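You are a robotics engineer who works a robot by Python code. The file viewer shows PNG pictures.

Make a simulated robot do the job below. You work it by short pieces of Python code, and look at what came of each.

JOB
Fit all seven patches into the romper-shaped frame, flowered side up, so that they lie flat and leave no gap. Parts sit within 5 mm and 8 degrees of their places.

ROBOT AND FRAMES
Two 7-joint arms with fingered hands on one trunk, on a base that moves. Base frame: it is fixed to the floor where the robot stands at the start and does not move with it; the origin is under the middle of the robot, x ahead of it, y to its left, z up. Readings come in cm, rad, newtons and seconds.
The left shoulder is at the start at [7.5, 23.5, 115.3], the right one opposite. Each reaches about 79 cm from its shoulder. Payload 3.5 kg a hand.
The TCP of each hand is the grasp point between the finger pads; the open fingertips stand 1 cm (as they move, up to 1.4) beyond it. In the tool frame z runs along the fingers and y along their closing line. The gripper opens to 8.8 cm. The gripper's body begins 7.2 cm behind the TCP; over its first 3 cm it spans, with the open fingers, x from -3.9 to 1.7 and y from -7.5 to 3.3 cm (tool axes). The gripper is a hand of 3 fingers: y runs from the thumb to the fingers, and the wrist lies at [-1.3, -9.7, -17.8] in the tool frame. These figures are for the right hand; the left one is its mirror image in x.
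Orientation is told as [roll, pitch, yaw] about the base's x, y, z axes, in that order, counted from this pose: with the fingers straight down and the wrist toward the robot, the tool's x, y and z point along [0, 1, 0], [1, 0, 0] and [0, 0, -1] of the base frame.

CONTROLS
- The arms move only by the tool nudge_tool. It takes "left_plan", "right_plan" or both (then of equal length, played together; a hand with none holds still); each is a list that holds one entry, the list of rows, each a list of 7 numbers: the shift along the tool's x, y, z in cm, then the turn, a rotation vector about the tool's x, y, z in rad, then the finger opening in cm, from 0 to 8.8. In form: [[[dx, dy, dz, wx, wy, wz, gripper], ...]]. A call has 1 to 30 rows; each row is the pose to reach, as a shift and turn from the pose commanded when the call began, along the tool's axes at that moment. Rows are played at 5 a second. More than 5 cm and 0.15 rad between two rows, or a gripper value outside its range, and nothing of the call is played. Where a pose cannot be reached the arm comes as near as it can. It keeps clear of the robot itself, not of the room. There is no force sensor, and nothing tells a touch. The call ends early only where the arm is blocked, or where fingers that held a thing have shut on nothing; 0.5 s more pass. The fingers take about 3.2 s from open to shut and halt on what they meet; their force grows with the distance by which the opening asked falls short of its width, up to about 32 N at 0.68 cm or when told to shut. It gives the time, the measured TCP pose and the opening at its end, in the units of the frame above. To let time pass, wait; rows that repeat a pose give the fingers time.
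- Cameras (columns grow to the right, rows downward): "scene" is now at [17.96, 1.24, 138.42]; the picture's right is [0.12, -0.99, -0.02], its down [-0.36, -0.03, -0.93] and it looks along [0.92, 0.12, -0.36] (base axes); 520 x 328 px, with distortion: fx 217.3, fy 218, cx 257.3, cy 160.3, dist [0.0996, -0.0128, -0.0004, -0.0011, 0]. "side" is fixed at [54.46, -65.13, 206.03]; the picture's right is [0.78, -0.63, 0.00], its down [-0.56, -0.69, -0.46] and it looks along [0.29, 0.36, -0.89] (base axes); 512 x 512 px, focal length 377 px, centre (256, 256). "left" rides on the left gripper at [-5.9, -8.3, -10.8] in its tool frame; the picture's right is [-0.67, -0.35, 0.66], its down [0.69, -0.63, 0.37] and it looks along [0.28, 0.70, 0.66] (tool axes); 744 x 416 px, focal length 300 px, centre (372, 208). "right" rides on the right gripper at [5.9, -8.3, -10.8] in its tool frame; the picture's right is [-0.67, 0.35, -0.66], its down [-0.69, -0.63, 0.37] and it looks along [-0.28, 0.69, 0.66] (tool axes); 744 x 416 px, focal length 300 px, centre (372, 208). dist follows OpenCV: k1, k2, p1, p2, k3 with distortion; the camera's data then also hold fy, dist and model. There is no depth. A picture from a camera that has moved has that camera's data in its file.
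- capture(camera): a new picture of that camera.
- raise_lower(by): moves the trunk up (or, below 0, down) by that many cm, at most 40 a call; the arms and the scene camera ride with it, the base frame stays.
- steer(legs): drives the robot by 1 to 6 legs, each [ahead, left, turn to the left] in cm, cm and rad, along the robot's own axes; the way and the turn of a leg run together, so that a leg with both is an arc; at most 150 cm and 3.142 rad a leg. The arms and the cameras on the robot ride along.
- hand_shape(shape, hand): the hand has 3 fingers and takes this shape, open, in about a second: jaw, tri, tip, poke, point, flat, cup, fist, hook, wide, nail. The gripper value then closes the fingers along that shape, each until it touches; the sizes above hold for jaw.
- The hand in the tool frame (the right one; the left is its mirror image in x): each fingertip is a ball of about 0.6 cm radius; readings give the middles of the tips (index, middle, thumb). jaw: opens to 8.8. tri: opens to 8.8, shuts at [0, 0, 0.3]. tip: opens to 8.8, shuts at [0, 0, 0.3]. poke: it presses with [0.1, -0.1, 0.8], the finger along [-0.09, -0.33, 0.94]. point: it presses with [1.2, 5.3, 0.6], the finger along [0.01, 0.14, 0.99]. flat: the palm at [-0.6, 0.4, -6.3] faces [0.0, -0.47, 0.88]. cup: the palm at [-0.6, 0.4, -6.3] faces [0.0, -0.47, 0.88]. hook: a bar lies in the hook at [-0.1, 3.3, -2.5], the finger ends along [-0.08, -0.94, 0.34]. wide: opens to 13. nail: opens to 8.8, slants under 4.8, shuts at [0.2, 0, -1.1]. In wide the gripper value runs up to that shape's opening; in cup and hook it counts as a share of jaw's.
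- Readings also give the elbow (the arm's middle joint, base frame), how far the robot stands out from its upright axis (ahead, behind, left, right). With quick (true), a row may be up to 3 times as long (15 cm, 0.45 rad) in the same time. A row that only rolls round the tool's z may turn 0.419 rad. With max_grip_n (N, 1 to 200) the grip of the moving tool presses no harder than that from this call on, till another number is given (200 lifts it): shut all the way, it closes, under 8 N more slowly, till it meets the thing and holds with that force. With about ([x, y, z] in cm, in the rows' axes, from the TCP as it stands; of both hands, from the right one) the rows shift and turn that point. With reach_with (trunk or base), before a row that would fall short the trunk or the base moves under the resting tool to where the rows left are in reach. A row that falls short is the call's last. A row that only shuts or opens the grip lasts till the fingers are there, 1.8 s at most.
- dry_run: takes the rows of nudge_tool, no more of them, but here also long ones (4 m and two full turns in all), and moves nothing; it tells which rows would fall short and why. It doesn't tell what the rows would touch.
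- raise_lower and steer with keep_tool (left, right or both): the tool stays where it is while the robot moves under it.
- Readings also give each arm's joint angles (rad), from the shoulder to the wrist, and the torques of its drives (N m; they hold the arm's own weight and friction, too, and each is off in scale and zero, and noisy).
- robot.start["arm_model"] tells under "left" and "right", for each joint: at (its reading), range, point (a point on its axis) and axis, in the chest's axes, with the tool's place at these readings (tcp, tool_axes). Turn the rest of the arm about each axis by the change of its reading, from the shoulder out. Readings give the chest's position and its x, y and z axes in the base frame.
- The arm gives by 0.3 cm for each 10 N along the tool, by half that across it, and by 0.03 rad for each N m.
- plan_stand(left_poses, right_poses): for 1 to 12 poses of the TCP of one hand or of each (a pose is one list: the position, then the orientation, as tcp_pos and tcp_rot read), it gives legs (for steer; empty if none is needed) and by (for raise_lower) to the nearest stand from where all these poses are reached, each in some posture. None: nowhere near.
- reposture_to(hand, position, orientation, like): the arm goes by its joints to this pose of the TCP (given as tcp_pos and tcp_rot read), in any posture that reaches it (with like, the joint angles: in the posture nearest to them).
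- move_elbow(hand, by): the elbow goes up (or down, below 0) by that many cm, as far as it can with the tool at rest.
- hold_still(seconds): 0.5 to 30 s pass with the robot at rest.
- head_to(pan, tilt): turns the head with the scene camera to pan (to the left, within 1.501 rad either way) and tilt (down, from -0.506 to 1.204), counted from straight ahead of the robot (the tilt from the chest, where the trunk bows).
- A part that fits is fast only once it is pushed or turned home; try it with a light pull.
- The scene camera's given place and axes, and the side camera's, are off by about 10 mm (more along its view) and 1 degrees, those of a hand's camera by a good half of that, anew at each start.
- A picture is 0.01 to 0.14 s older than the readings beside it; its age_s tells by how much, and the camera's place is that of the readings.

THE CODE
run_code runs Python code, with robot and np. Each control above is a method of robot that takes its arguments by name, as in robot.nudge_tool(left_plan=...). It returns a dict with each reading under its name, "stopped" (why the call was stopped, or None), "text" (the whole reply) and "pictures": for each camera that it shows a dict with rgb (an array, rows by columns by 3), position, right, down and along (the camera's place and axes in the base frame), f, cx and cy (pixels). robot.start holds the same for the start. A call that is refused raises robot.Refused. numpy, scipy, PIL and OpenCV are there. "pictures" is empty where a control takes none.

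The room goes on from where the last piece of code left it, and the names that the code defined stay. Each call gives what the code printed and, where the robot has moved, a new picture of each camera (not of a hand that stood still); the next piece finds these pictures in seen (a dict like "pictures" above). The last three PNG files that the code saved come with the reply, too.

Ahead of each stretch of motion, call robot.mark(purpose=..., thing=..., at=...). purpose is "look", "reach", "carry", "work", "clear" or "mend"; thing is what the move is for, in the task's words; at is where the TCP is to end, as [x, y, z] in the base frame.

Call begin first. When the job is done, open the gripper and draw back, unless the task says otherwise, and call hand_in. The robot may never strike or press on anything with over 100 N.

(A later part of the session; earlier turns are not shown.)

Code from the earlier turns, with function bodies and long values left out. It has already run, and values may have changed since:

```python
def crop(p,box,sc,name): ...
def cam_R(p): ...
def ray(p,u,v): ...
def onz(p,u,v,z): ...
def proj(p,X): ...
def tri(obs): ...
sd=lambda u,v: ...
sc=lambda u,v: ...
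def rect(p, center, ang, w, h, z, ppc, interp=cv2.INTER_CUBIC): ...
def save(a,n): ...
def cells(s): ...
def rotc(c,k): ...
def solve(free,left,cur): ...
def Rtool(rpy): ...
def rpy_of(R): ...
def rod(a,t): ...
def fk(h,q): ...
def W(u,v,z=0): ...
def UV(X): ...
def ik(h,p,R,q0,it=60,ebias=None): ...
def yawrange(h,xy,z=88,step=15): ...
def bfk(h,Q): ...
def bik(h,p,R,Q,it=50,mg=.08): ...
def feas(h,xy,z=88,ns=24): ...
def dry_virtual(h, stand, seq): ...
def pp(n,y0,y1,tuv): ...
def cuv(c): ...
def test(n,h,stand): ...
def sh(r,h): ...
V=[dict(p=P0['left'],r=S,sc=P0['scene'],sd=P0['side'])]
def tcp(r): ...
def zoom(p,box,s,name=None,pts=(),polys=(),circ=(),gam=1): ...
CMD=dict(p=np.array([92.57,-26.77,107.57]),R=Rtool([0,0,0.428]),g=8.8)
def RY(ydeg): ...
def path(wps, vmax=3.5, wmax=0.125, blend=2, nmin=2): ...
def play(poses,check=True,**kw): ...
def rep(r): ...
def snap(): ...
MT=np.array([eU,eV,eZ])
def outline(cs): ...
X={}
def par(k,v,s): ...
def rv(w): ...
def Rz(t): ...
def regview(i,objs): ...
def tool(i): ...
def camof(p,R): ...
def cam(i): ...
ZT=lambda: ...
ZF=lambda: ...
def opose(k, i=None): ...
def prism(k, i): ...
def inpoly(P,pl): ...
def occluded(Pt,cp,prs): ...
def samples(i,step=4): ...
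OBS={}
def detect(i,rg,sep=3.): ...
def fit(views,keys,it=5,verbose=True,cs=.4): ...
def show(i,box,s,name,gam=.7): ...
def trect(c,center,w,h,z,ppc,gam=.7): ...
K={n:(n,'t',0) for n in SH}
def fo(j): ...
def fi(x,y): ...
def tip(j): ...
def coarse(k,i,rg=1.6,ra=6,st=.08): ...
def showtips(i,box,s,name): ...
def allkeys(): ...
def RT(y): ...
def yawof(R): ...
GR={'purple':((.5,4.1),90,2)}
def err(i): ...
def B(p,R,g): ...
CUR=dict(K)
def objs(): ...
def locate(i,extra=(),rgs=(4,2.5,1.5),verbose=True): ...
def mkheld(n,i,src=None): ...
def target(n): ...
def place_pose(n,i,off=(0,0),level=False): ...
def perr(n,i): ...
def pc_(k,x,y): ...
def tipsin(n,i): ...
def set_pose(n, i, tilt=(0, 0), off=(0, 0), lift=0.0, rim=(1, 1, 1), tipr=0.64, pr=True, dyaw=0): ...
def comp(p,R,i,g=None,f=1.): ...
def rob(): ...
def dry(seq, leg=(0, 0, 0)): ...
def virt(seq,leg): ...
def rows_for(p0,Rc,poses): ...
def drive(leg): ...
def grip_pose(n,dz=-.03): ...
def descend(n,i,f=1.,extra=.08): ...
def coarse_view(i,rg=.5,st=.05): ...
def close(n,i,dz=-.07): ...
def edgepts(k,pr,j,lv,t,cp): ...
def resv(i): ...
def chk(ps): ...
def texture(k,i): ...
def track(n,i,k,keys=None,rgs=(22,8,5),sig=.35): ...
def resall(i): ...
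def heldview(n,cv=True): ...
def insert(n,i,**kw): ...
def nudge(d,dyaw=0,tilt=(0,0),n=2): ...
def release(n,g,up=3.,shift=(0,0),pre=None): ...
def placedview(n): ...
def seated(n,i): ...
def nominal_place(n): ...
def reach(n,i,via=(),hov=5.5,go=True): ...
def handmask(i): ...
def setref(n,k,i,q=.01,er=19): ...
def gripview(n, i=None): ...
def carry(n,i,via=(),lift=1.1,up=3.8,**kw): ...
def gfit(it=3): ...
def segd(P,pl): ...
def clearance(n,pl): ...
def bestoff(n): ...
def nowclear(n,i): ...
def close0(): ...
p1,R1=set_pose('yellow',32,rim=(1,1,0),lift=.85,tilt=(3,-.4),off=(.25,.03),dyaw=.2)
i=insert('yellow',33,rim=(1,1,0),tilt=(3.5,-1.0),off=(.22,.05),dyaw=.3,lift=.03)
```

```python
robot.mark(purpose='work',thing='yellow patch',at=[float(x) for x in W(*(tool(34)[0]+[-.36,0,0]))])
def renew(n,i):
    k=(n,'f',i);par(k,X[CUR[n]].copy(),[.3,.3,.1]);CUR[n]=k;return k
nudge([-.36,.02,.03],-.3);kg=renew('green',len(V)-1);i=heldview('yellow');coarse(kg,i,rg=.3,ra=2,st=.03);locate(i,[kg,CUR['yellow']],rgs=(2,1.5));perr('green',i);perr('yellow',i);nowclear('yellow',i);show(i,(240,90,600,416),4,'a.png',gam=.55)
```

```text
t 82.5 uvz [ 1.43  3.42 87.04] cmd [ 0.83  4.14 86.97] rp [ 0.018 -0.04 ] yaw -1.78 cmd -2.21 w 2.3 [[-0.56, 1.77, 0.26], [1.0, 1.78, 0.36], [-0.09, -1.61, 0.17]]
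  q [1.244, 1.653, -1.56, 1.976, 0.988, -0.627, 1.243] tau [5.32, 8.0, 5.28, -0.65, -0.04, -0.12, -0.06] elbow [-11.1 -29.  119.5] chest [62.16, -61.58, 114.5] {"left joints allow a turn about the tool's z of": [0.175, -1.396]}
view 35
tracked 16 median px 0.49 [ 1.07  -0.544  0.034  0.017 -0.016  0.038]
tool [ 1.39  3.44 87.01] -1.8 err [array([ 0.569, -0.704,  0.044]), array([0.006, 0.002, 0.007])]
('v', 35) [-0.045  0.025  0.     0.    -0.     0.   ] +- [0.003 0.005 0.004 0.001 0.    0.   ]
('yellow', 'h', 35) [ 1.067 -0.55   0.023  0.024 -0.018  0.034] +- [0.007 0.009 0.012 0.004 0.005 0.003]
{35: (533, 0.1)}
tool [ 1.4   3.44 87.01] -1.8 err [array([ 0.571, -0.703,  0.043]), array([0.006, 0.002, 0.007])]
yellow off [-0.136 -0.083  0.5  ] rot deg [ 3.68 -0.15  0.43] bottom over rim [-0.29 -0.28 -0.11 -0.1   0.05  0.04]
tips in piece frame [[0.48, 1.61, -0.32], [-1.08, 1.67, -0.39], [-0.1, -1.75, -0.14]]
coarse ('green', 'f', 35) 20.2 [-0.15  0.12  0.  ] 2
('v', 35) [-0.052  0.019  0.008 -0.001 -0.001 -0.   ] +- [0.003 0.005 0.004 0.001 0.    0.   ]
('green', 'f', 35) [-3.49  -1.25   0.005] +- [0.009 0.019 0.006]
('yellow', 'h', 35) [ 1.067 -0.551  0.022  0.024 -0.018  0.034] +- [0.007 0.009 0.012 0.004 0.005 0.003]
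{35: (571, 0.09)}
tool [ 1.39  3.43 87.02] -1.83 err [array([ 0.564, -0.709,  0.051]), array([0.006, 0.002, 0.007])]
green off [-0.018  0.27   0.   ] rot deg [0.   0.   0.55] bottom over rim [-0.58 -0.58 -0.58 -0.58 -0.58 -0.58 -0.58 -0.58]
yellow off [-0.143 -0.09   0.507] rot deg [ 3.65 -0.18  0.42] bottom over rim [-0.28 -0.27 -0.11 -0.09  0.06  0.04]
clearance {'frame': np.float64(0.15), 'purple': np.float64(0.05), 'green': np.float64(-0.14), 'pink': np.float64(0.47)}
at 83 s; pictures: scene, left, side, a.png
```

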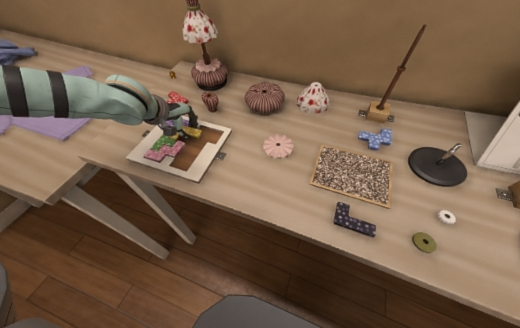

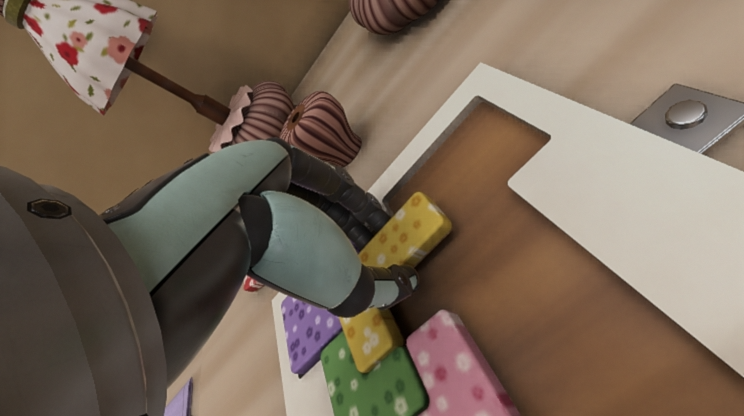

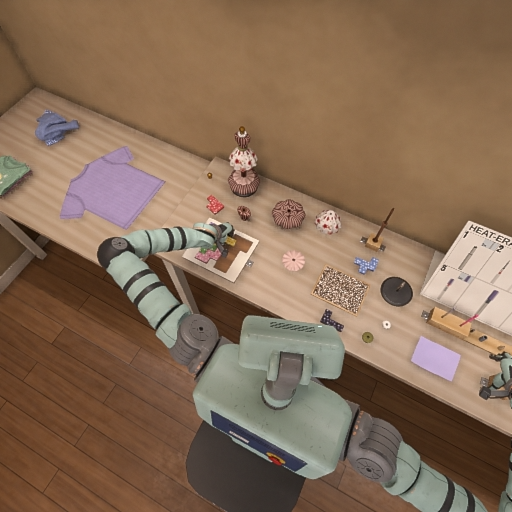

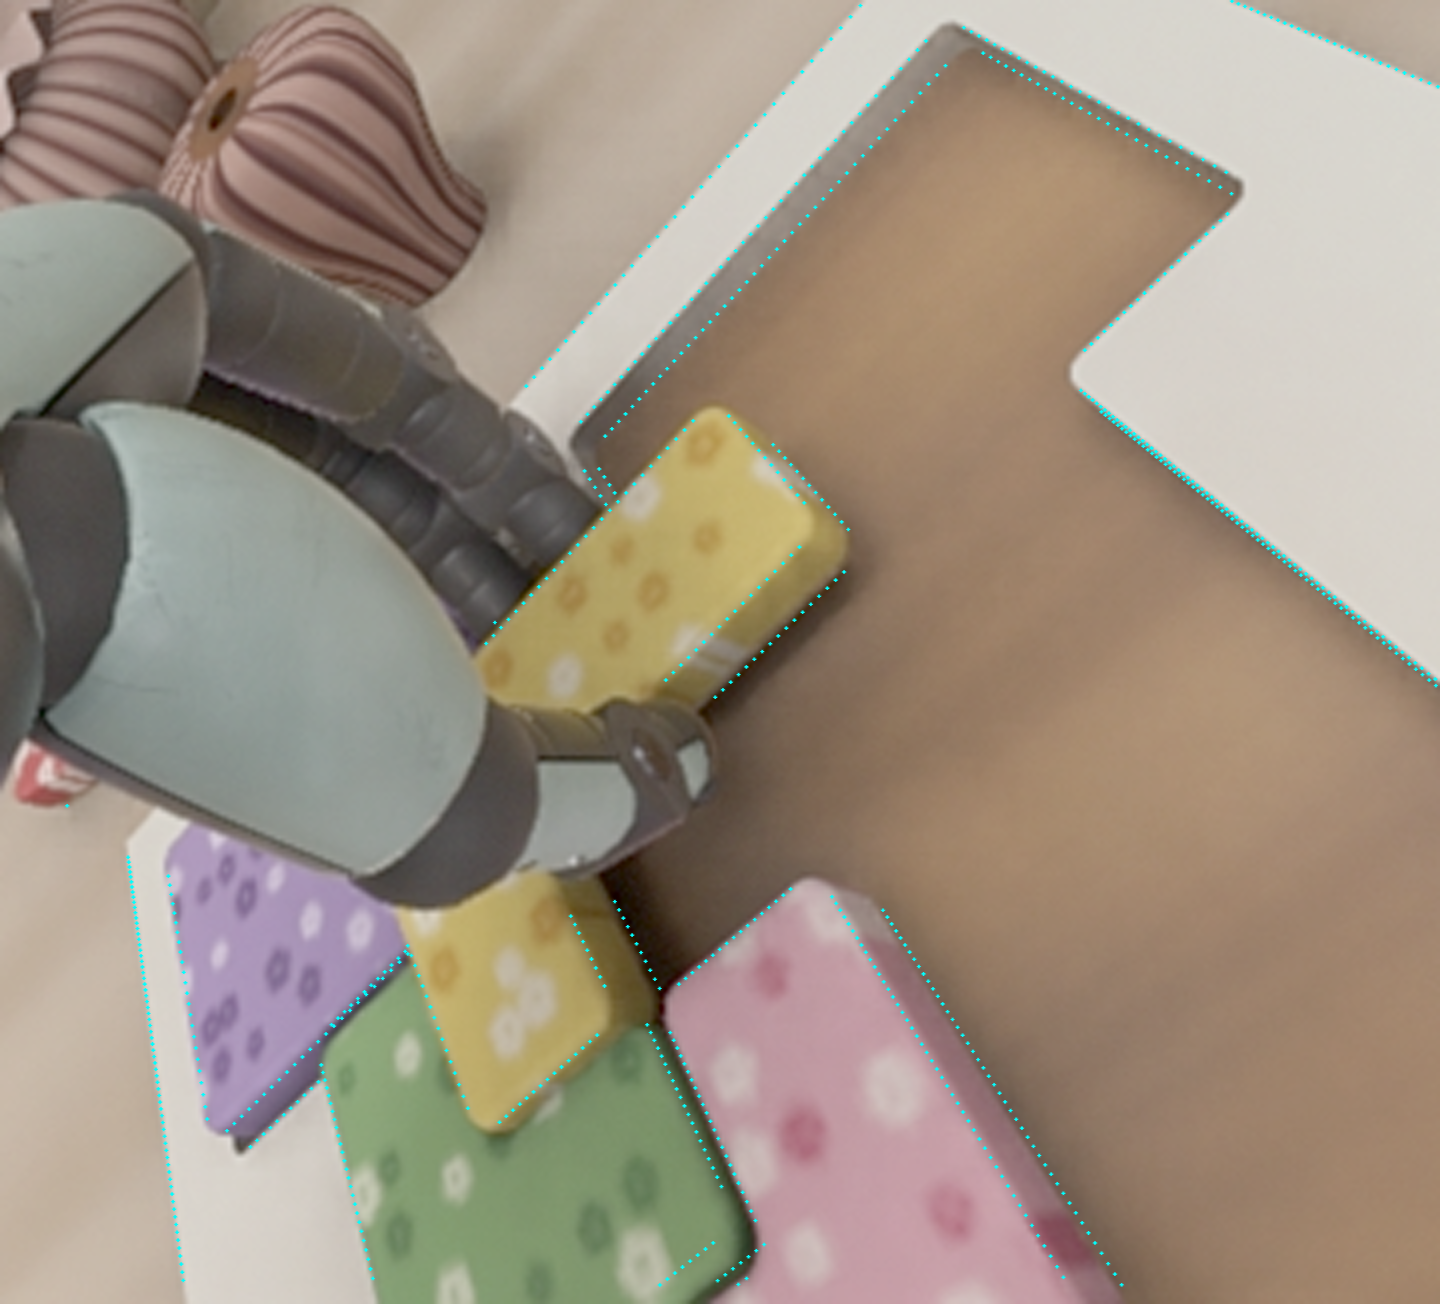

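```python
release('yellow',3.3)
setref('green',K['green'],1);setref('purple',K['purple'],3);setref('yellow',K['yellow'],29);setref('pink',('pink','f',21),21)
X[kg][:]=[X[kg][0],X[kg][1]-.22,0];track('green',35,kg);detect(35,1.5)
i=placedview('yellow')
def recheck(i,names):
    for n in names:
        k=renew(n,i);V[i]['objs']=objs();OBS[i]={a:b for a,b in OBS[i].items() if a in V[i]['objs']};track(n,i,k,rgs=(14,6))
    locate(i,[CUR[n] for n in names],rgs=(1.5,),verbose=False)
    for n in names:print(n,(X[CUR[n]][:2]-target(n)[0][:2]).round(3),np.degrees(X[CUR[n]][2]-X['F'][2]).round(2))
recheck(i,['green','purple','pink']);show(i,(240,90,600,416),4,'a.png',gam=.55)
```

```text
t 84.9 uvz [ 1.52  3.54 89.92] cmd [ 0.83  4.14 89.97] rp [0.004 0.   ] yaw -2.29 cmd -2.21 w 3.29 [[-0.44, 2.15, 0.25], [0.9, 2.36, 0.32], [-0.07, -2.3, 0.26]]
  q [1.335, 1.691, -1.564, 1.983, 1.234, -0.679, 1.07] tau [6.21, 6.99, 6.55, -0.51, -0.06, 0.22, -0.03] elbow [-11.  -29.7 120.8] chest [62.17, -61.55, 114.5] {"left joints allow a turn about the tool's z of": [0.0, -1.396]}
view 36
green 24 features
purple 24 features
yellow 24 features
pink 24 features
tracked 9 median px 0.3 [-3.567 -1.42   0.002]
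tool [ 1.47  3.45 89.91] -2.28 err [array([ 0.642, -0.688, -0.052]), array([ 0.001,  0.004, -0.001])]
tracked 15 median px 0.64 [ 0.305  2.998 86.462  0.036 -0.005 -0.023]
('v', 36) [ 0.006  0.004 -0.006 -0.    -0.002 -0.   ] +- [0.004 0.007 0.004 0.001 0.001 0.   ]
('yellow', 'x', 36) [ 0.298  3.004 86.445  0.026  0.    -0.018] +- [0.011 0.015 0.025 0.007 0.011 0.006]
{36: (496, 0.11)}
tool [ 1.47  3.45 89.91] -2.28 err [array([ 0.643, -0.686, -0.052]), array([ 0.001,  0.004, -0.001])]
yellow off [-0.151 -0.002 -0.039] rot deg [ 1.48  0.02 -0.72] bottom over rim [-0.7  -0.7  -0.63 -0.63 -0.57 -0.57]
tracked 10 median px 0.19 [-3.611 -1.466 -0.004]
tracked 4 median px 0.03 [-4.727  5.452 -0.006]
few features 3
tool [ 1.47  3.46 89.91] -2.27 err [array([ 0.647, -0.686, -0.056]), array([ 0.001,  0.004, -0.001])]
green [-0.123  0.049] 0.12
purple [-0.102  0.196] -0.29
pink [-0.024  0.079] -0.74
at 85 s; pictures: scene, left, side, a.png
```

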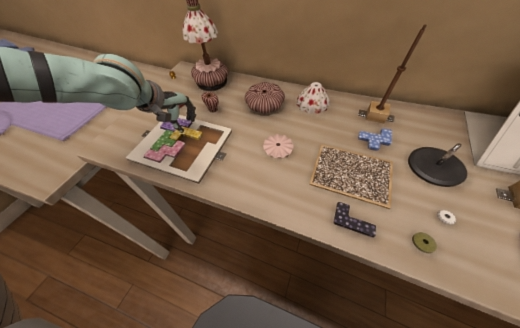

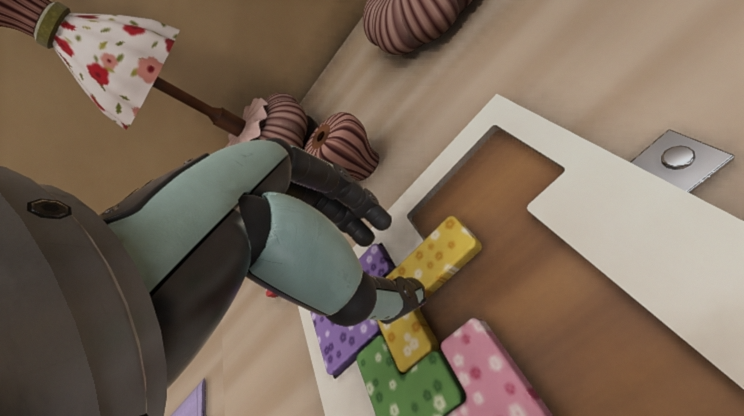

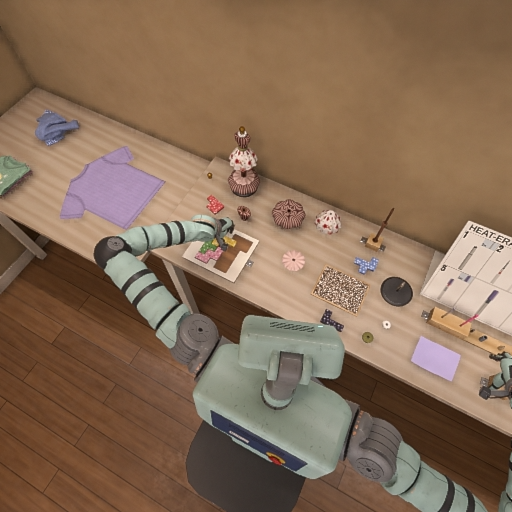

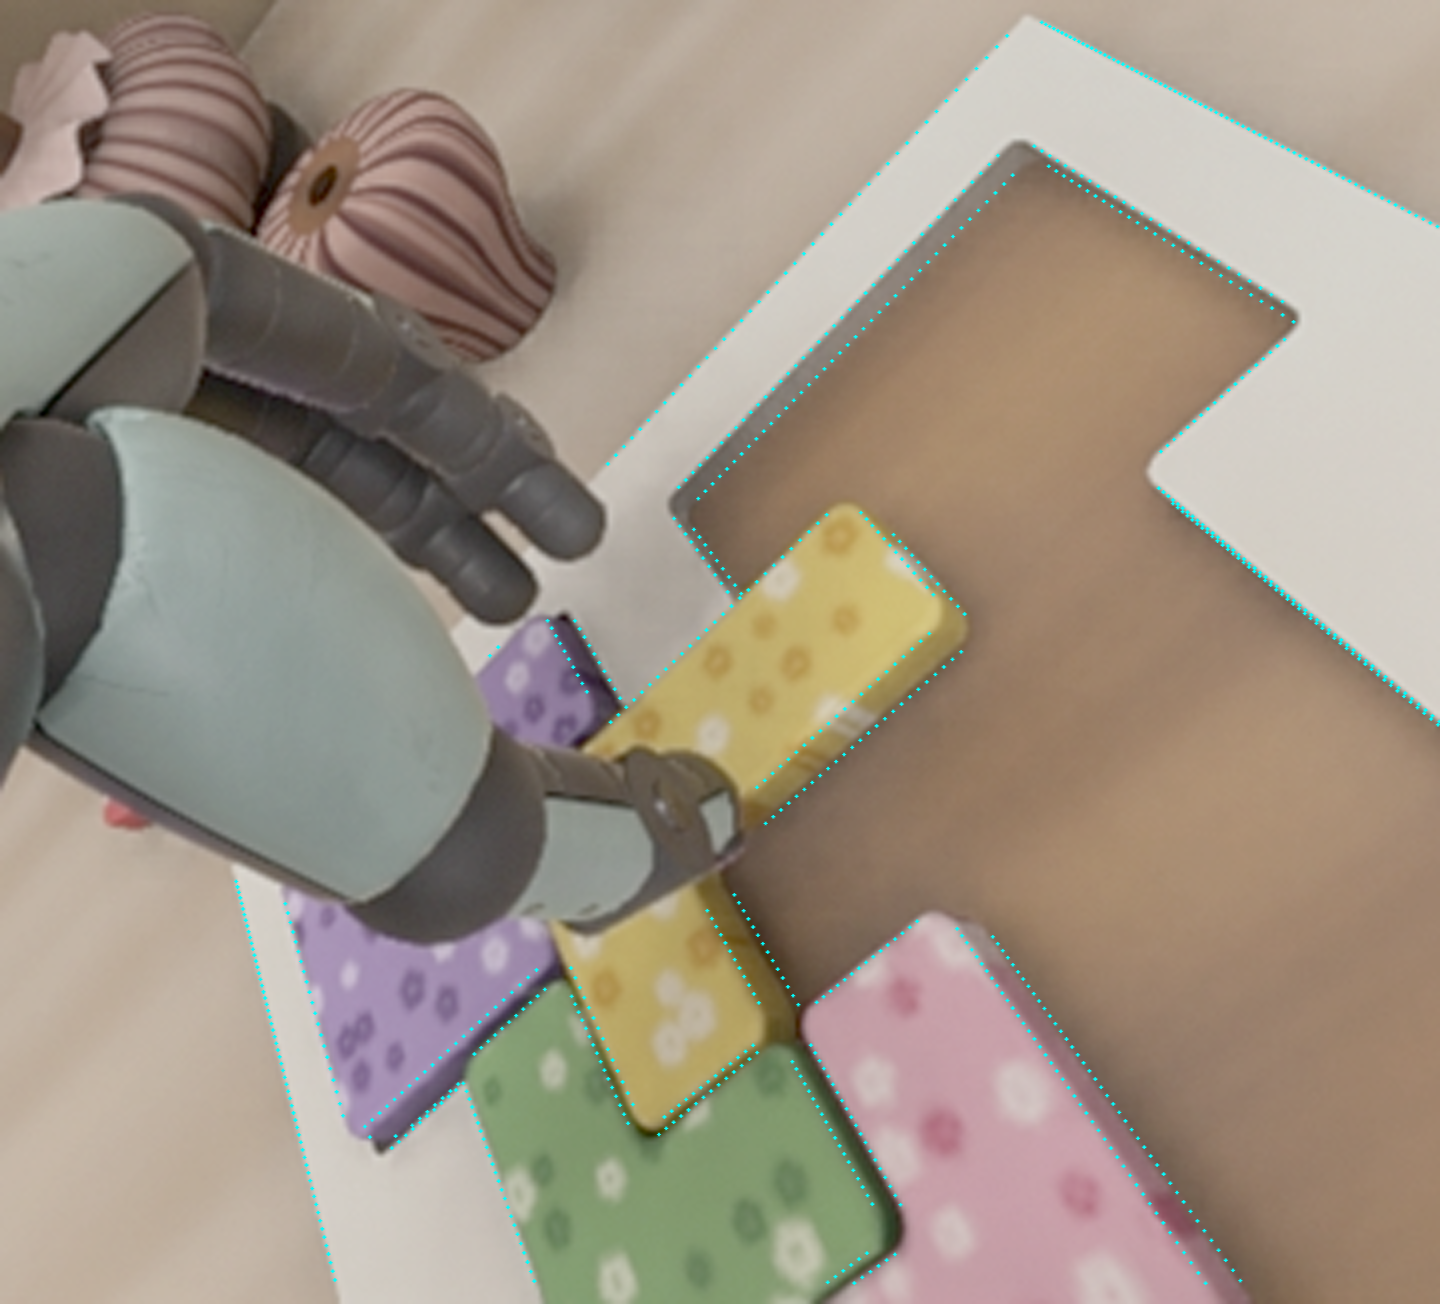

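```python
seated('yellow',36)
c=cam(('s',4));tp,tR=tool(4)
for nm,q in dict(tip=(553,317),dip=(576,248),pip=(555,165),mid=(520,120)).items():
    o,d=ray(c,105+q[0]/12-.5,85+q[1]/12-.5);o=tR.T@(o-tp);d=tR.T@d
    print(nm,[(o+d*(x-o[0])/d[0]).round(2) for x in (-.55,-1.2)])
ims=[zoom(cam(1),(490,0,590,70),7,gam=.7),zoom(cam(12),(280,40,380,110),7,gam=.7)];save(np.hstack(ims),'a.png')
save(trect(cam(('s',3)),(51,24),20,20,ZT(),40),'b.png')
save(np.hstack([trect(cam(j),(51,24),16,20,ZT(),40) for j in (1,12)]),'c.png');print(prism(K['blue'],0)[0].round(1))
```

```text
tracked 15 median px 0.66 [ 0.323  2.974 -0.01 ]
tool [ 1.48  3.46 89.92] -2.29 err [array([ 0.651, -0.681, -0.051]), array([ 0.001,  0.005, -0.001])]
yellow off [-0.128 -0.028  0.   ] rot deg [ 0.   0.  -0.4] bottom over rim [-0.58 -0.58 -0.58 -0.58 -0.58 -0.58]
tip [array([-0.55,  3.87,  0.33]), array([-1.2 ,  3.82, -0.13])]
dip [array([-0.55,  5.19, -1.18]), array([-1.2 ,  5.12, -1.62])]
pip [array([-0.55,  5.71, -3.44]), array([-1.2 ,  5.64, -3.86])]
mid [array([-0.55,  5.51, -4.84]), array([-1.2 ,  5.43, -5.25])]
[[45.6 17.2 86. ]
 [48.2 17.2 86. ]
 [48.3 14.6 86. ]
 [50.7 14.7 86. ]
 [50.6 17.3 86. ]
 [53.2 17.3 86. ]
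 [53.2 22.3 86. ]
 [50.7 22.3 86. ]
 [50.8 19.7 86. ]
 [45.6 19.6 86. ]]
at 85 s; pictures: a.png, b.png, c.png
```

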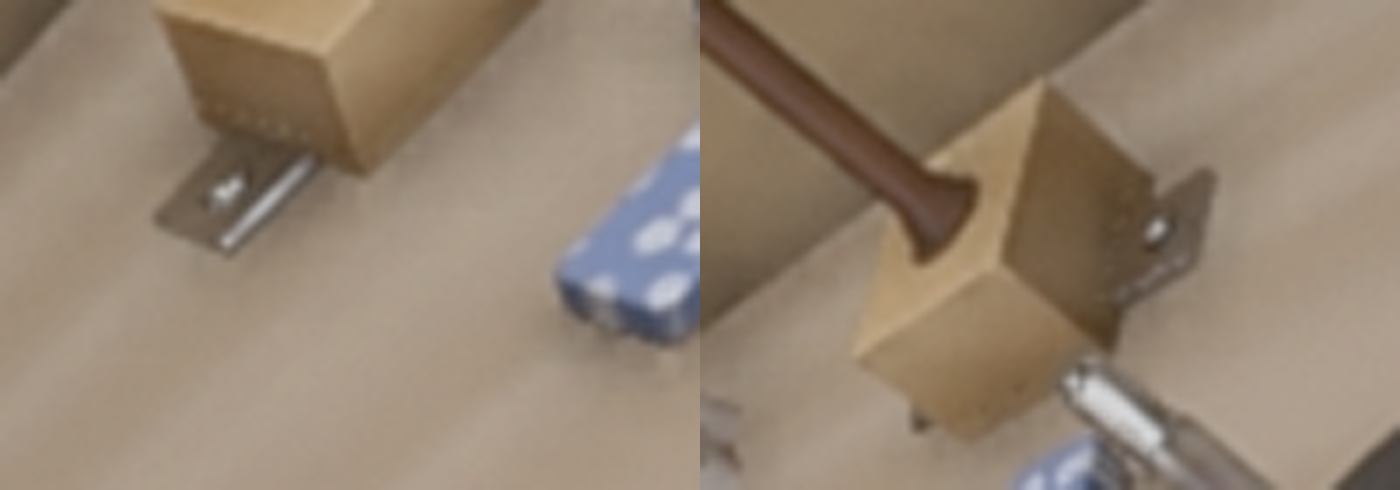

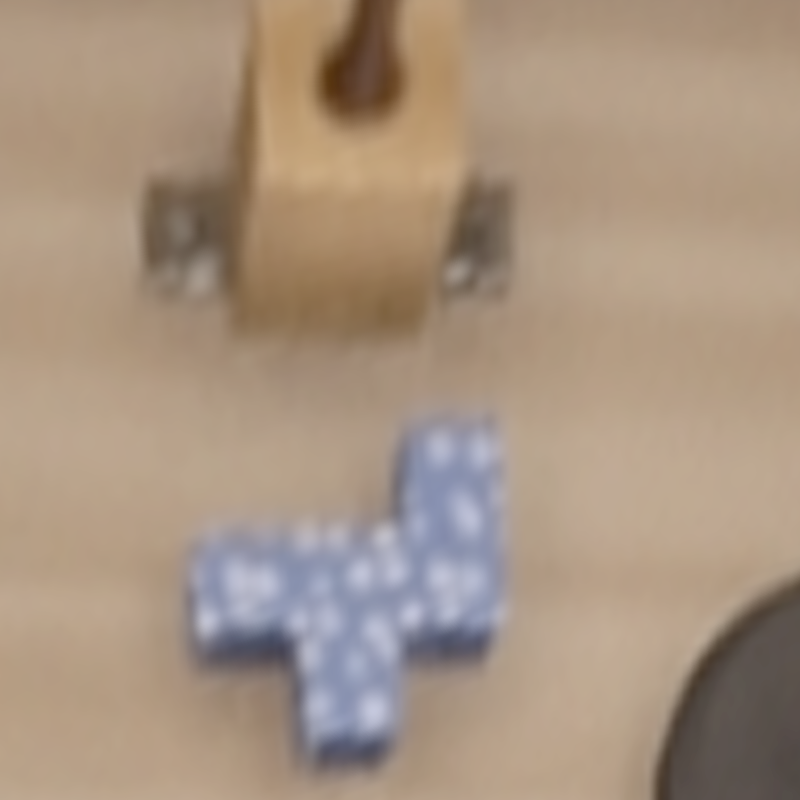

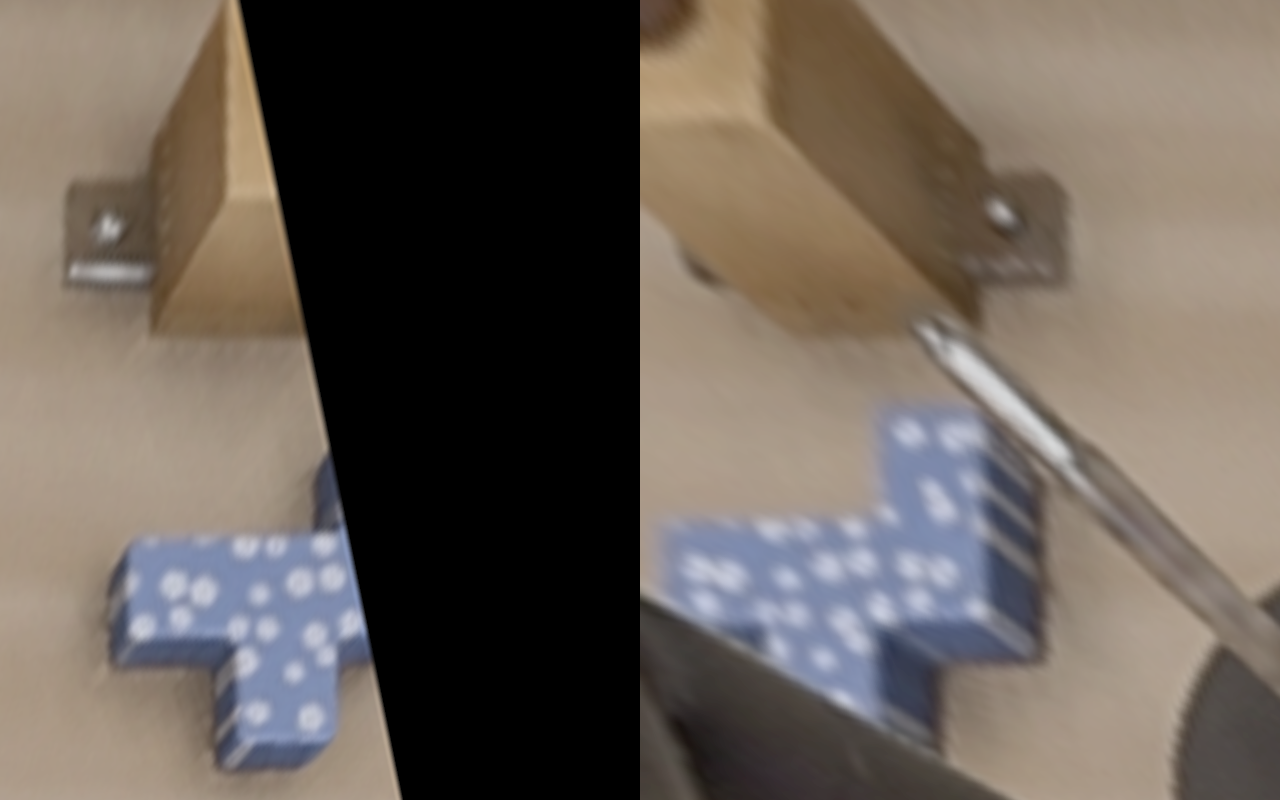

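```python
print('pin top',tri([(cam(12),336,93),(cam(13),272,20),(cam(('s',3)),459,147)]))
print('pin base',tri([(cam(12),382,132),(cam(13),342,82)]))
GR['blue']=((5.075,3.5),0,1.85)
pb,Rb=grip_pose('blue');print(pb)
reach('blue',36,via=[(np.array([25,6,93]),RT(0)),(pb+[-4,-3,7],RT(0))],go=False)
```

```text
pin top (array([62.76968652, 13.89537283, 92.68414061]), [array([-0.9,  0.1]), array([1.3, 0.5]), array([ 0.2, -0.1])])
pin base (array([62.68996726, 13.88685626, 86.29434972]), [array([-0.1,  0.1]), array([ 0.1, -0.1])])
[52.18227978 19.75146681 86.00850037]
18 19 whole: row 11 (row 11: the arm would meet the robot's body; short by 0.6 cm and 0.0 rad; another
at 85 s; pictures: scene, side
```

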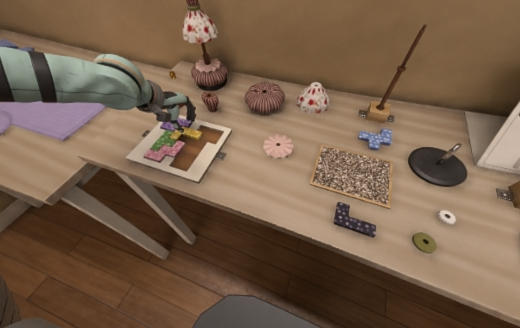

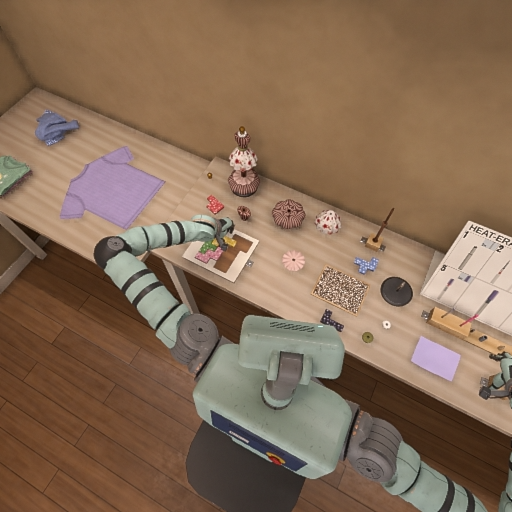

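```python
e=err(36)[0]
def seqfor(n,via=(),via2=()):
    p,R=grip_pose(n);q,Rq=nominal_place(n)
    return [(a-e,b) for a,b in list(via)+[(p+[0,0,6],R),(p,R),(p+[0,0,4],R)]+list(via2)+[(q+[0,0,3],Rq),(q,Rq),(q+[0,0,3],Rq)]]
sb=seqfor('blue',[(np.array([25,6,93]),RT(0))]);sn=seqfor('navy',via2=[(np.array([25,0,90]),RT(0))]);sr=seqfor('red')
for leg,dz in [((0,0,0),0),((0,0,0),3),((0,0,0),6),((0,-3,0),0),((0,-5,0),0)]:
    f=lambda s:[(a+[0,0,dz],b) for a,b in s]
    print(leg,dz,'|',dry(f(sb),leg),'|',dry(f(sb+sn+sr),leg))
```

```text
(0, 0, 0) 0 | row 3 (row 3: the arm would meet the robot's body; short by 3.4 cm and 0.0 rad; another po | row 3 (row 3: the arm would meet the robot's body; short by 3.4 cm and 0.0 rad; another po
(0, 0, 0) 3 | ok | ok
(0, 0, 0) 6 | ok | ok
(0, -3, 0) 0 | ok | ok
(0, -5, 0) 0 | ok | ok
at 85 s; pictures: scene, side
```

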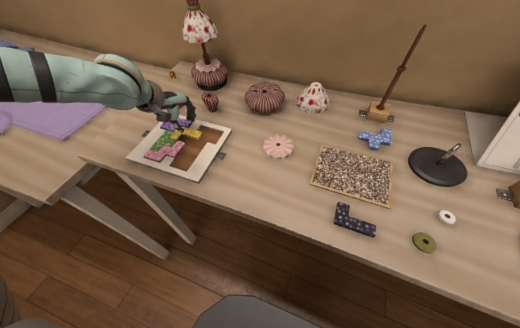

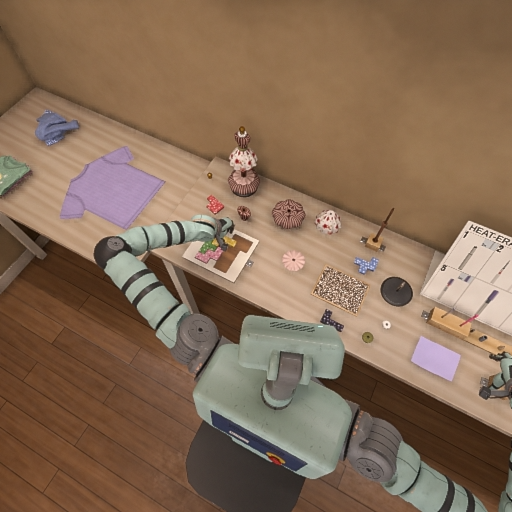

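```python
robot.mark(purpose='reach',thing='blue patch',at=[float(x) for x in W(*pb)])
drive((0,-4,0))
i=reach('blue',36,via=[(np.array([25,7,92.5]),RT(0)),(pb+[-4,-2.5,6.5],RT(0))])
if i:show(i,(280,60,744,416),3,'a.png')
```

```text
stand [ 45.5 -44.8   0. ] 0.022 None
t 86.3 uvz [ 5.7   3.58 90.18] cmd [ 4.96  4.39 89.97] rp [0.005 0.   ] yaw -2.29 cmd -2.32 w 3.35 [[-0.44, 2.15, 0.25], [0.9, 2.36, 0.32], [-0.07, -2.3, 0.26]]
  q [1.333, 1.693, -1.564, 1.983, 1.232, -0.679, 1.07] tau [5.83, 6.24, 5.93, -0.81, -0.06, 0.11, -0.03] elbow [ -6.7 -29.8 120.7] chest [63.94, -65.58, 114.53] {}
16 19 whole: ok
t 90.1 uvz [52.21 19.61 91.52] cmd [51.53 20.43 91.56] rp [-0.004 -0.002] yaw 0.86 cmd 0.89 w 6.0 [[-0.58, 3.61, 0.29], [0.96, 3.64, 0.35], [-0.01, -3.77, 0.26]]
  q [1.7, 0.178, -1.426, 0.866, 1.388, -1.318, 1.573] tau [11.29, 5.44, 4.61, -0.29, -0.23, 0.12, 0.02] elbow [ 28.8  -8.3 113.6] chest [63.87, -65.29, 114.49] {"left joints allow a turn about the tool's z of": [1.222, -0.349]}
view 37
('v', 37) [ 0.     0.     0.088 -0.     0.    -0.   ] +- [0.06  0.06  0.028 0.001 0.001 0.001]
('blue', 't', 0) [49.965 18.512  0.015] +- [0.061 0.061 0.002]
{37: (125, 0.21)}
tool [52.26 19.51 91.57] 0.91 err [array([ 0.732, -0.919,  0.009]), array([0.002, 0.001, 0.   ])]
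at 90 s; pictures: scene, right, left, side, a.png
```

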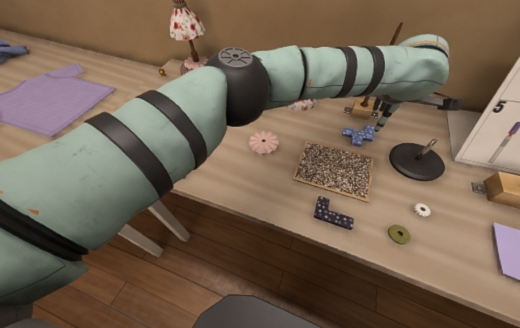

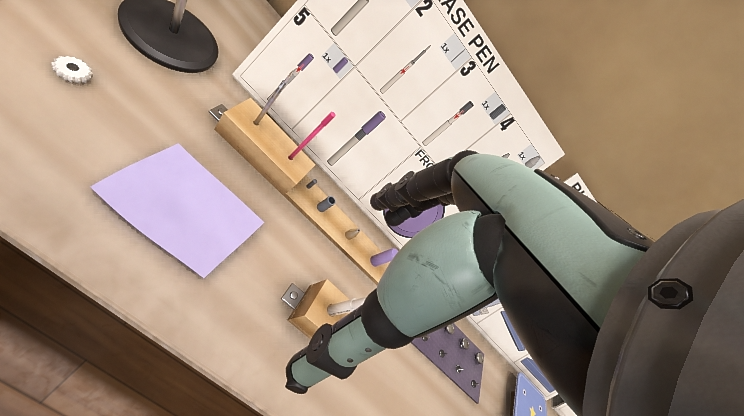

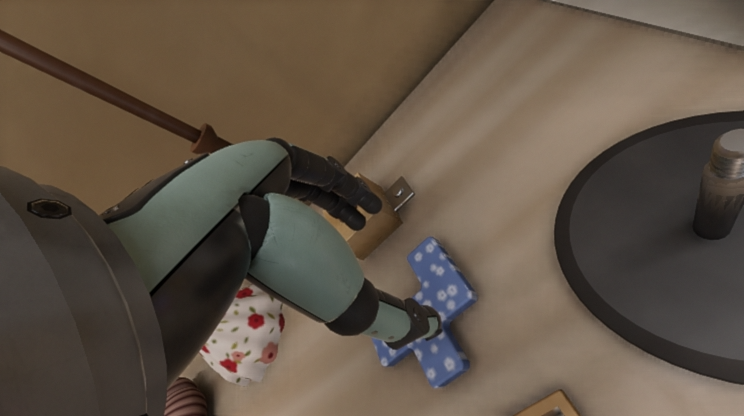

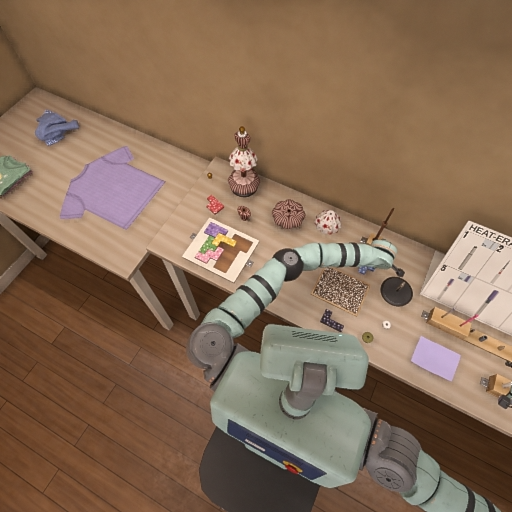

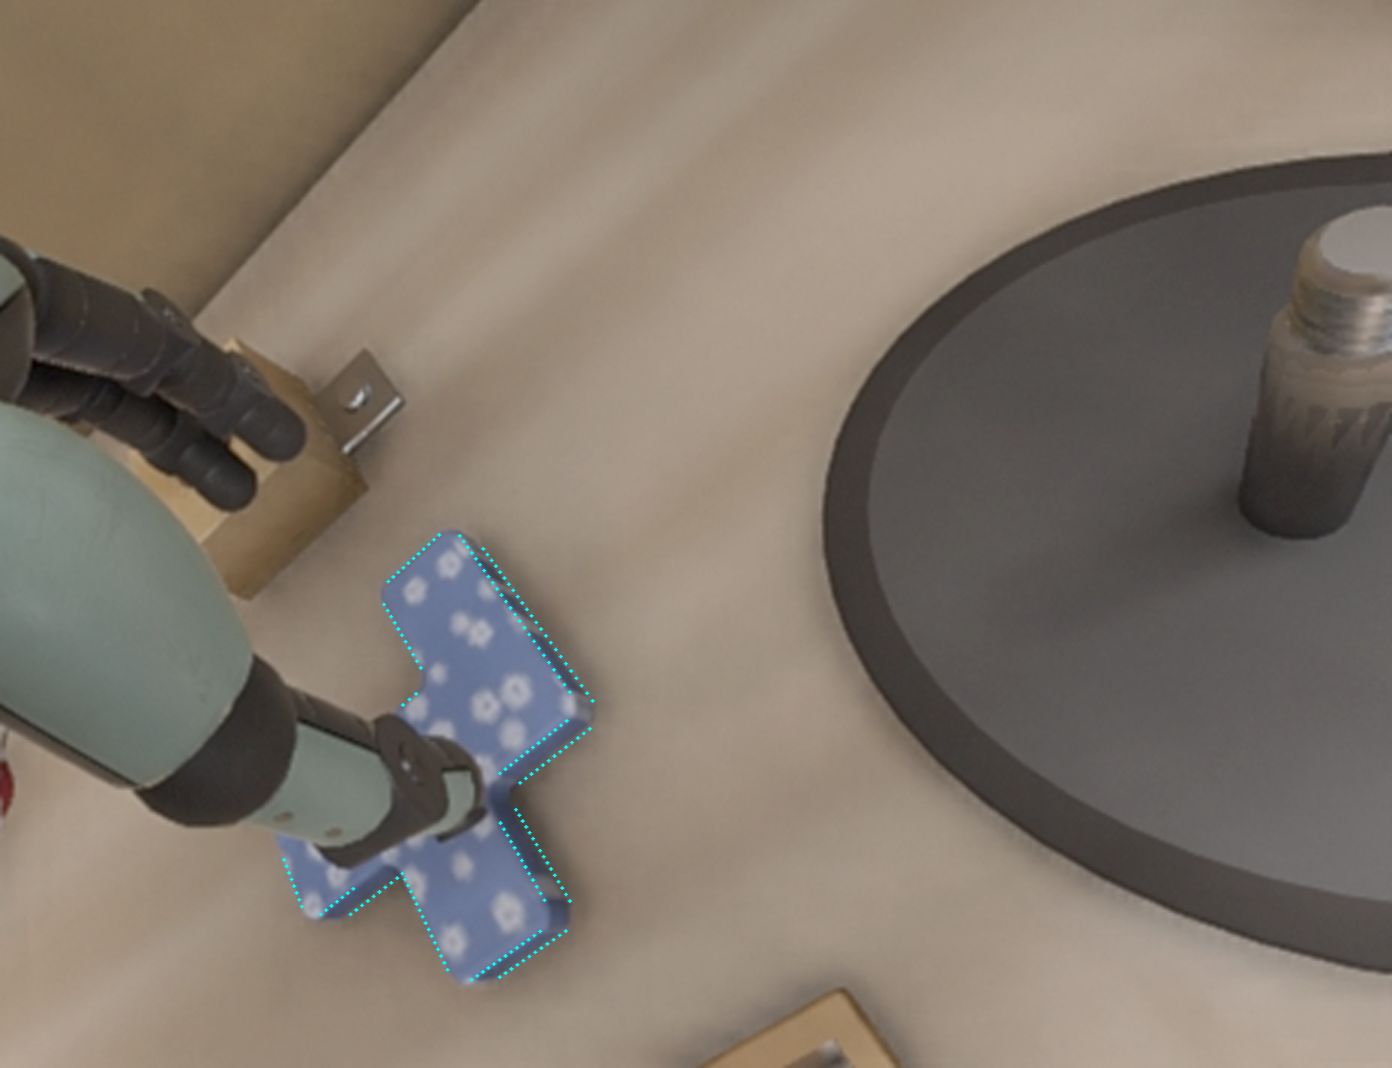

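```python
p,R=grip_pose('blue');p=p+[0,-.08,0];robot.mark(purpose='reach',thing='blue patch',at=[float(x) for x in W(*p)])
play(path([comp(p+[0,0,2.5],R,37),comp(p+[0,0,.05],R,37)],vmax=1.6,blend=1));snap();i=len(V)-1;regview(i,objs())
coarse_view(i,.4);locate(i,rgs=(2.5,2,1.5));print('want',grip_pose('blue')[0].round(2));tipsin('blue',i);show(i,(280,130,560,400),5,'a.png')
```

```text
t 91.5 uvz [52.02 19.78 85.97] cmd [51.49 20.65 86.05] rp [ 0.005 -0.004] yaw 0.97 cmd 0.83 w 6.0 [[-0.58, 3.61, 0.29], [0.96, 3.64, 0.35], [-0.01, -3.77, 0.26]]
  q [1.611, 0.099, -1.456, 0.74, 1.293, -1.206, 1.522] tau [9.49, 3.6, 3.25, -0.47, 0.04, -0.14, -0.06] elbow [ 30.   -9.1 110.3] chest [63.98, -65.44, 114.37] {"left joints allow a turn about the tool's z of": [1.047, -0.349]}
view 38
('v', 38) [ 0.008 -0.036  0.076 -0.     0.    -0.   ] +- [0.012 0.009 0.02  0.001 0.001 0.001]
{38: (117, 0.25)}
tool [52.   19.75 86.01] 0.94 err [array([ 0.508, -0.905, -0.036]), array([0.004, 0.007, 0.002])]
want [52.22 19.82 86.01]
tips in piece frame [[0.35, 3.52, -0.31], [-1.19, 3.55, -0.36], [-0.21, -3.86, -0.29]]
at 92 s; pictures: scene, left, side, a.png
```

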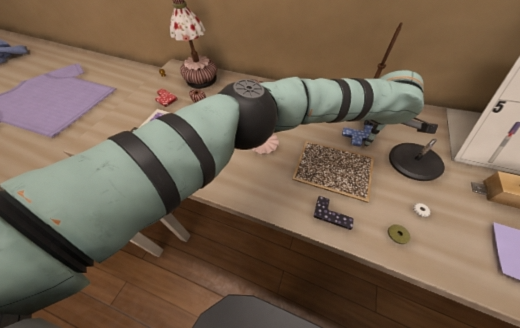

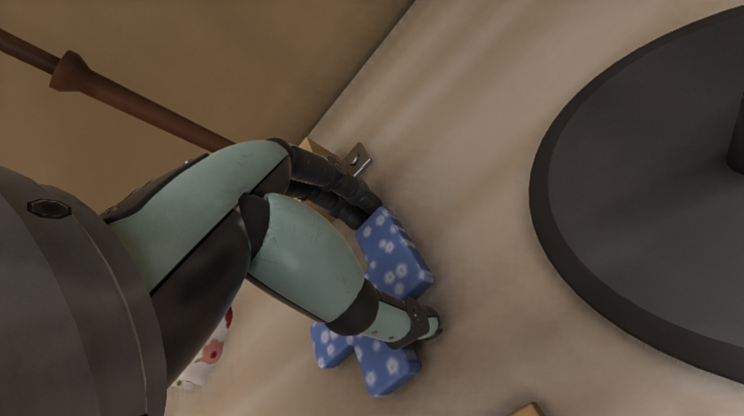

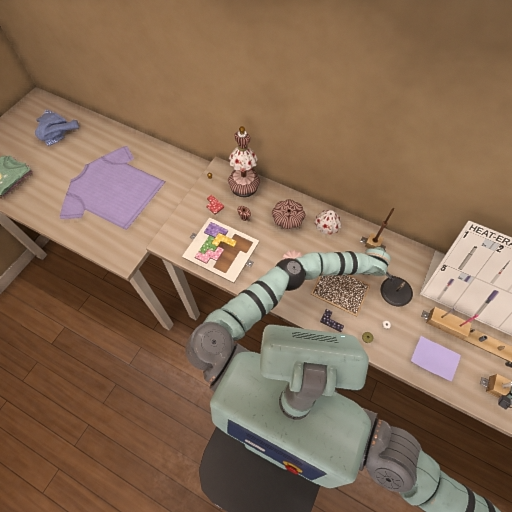

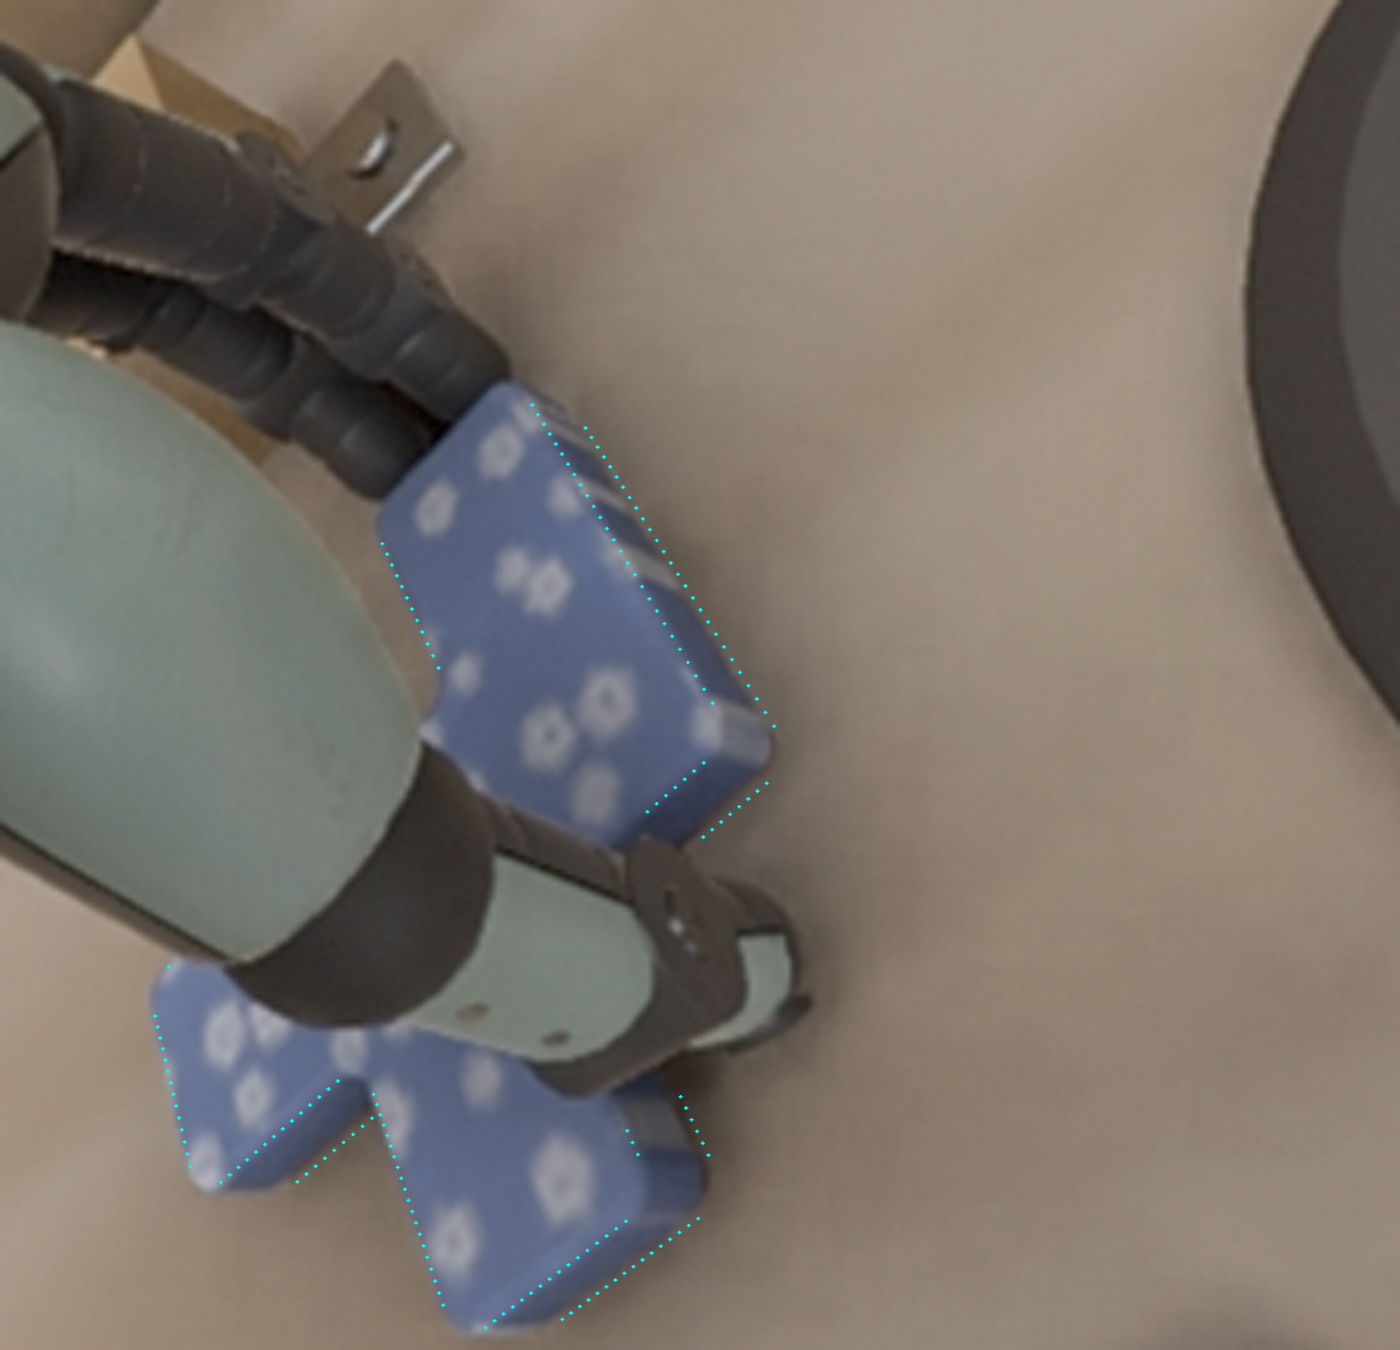

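```python
a=CMD['p']+MT.T@[.2,.06,.04]
play([(a,CMD['R'],5.6),(a,CMD['R'],5.6)]);snap();i=len(V)-1;regview(i,objs())
coarse_view(i,.4);locate(i,rgs=(2.5,2,1.5));print('want',grip_pose('blue')[0].round(2));tipsin('blue',i);show(i,(280,130,560,400),5,'a.png')
```

```text
t 92.4 uvz [52.27 19.88 86.01] cmd [51.69 20.71 86.09] rp [ 0.005 -0.002] yaw 0.92 cmd 0.83 w 5.45 [[-0.47, 3.35, 0.27], [0.93, 3.34, 0.27], [0.0, -3.34, 0.33]]
  q [1.614, 0.082, -1.45, 0.71, 1.297, -1.201, 1.506] tau [10.32, 4.28, 3.56, -0.04, -0.07, 0.08, -0.02] elbow [ 30.8  -8.9 110.4] chest [63.99, -65.44, 114.36] {"left joints allow a turn about the tool's z of": [0.873, -0.175]}
view 39
('v', 39) [ 0.041 -0.067  0.031 -0.     0.    -0.   ] +- [0.014 0.009 0.022 0.001 0.001 0.001]
{39: (98, 0.34)}
tool [52.27 19.83 86.02] 0.92 err [array([ 0.58 , -0.886, -0.069]), array([0.003, 0.007, 0.001])]
want [52.22 19.82 86.01]
tips in piece frame [[0.51, 3.33, -0.29], [-0.89, 3.32, -0.28], [0.05, -3.36, -0.35]]
at 92 s; pictures: scene, left, side, a.png
```

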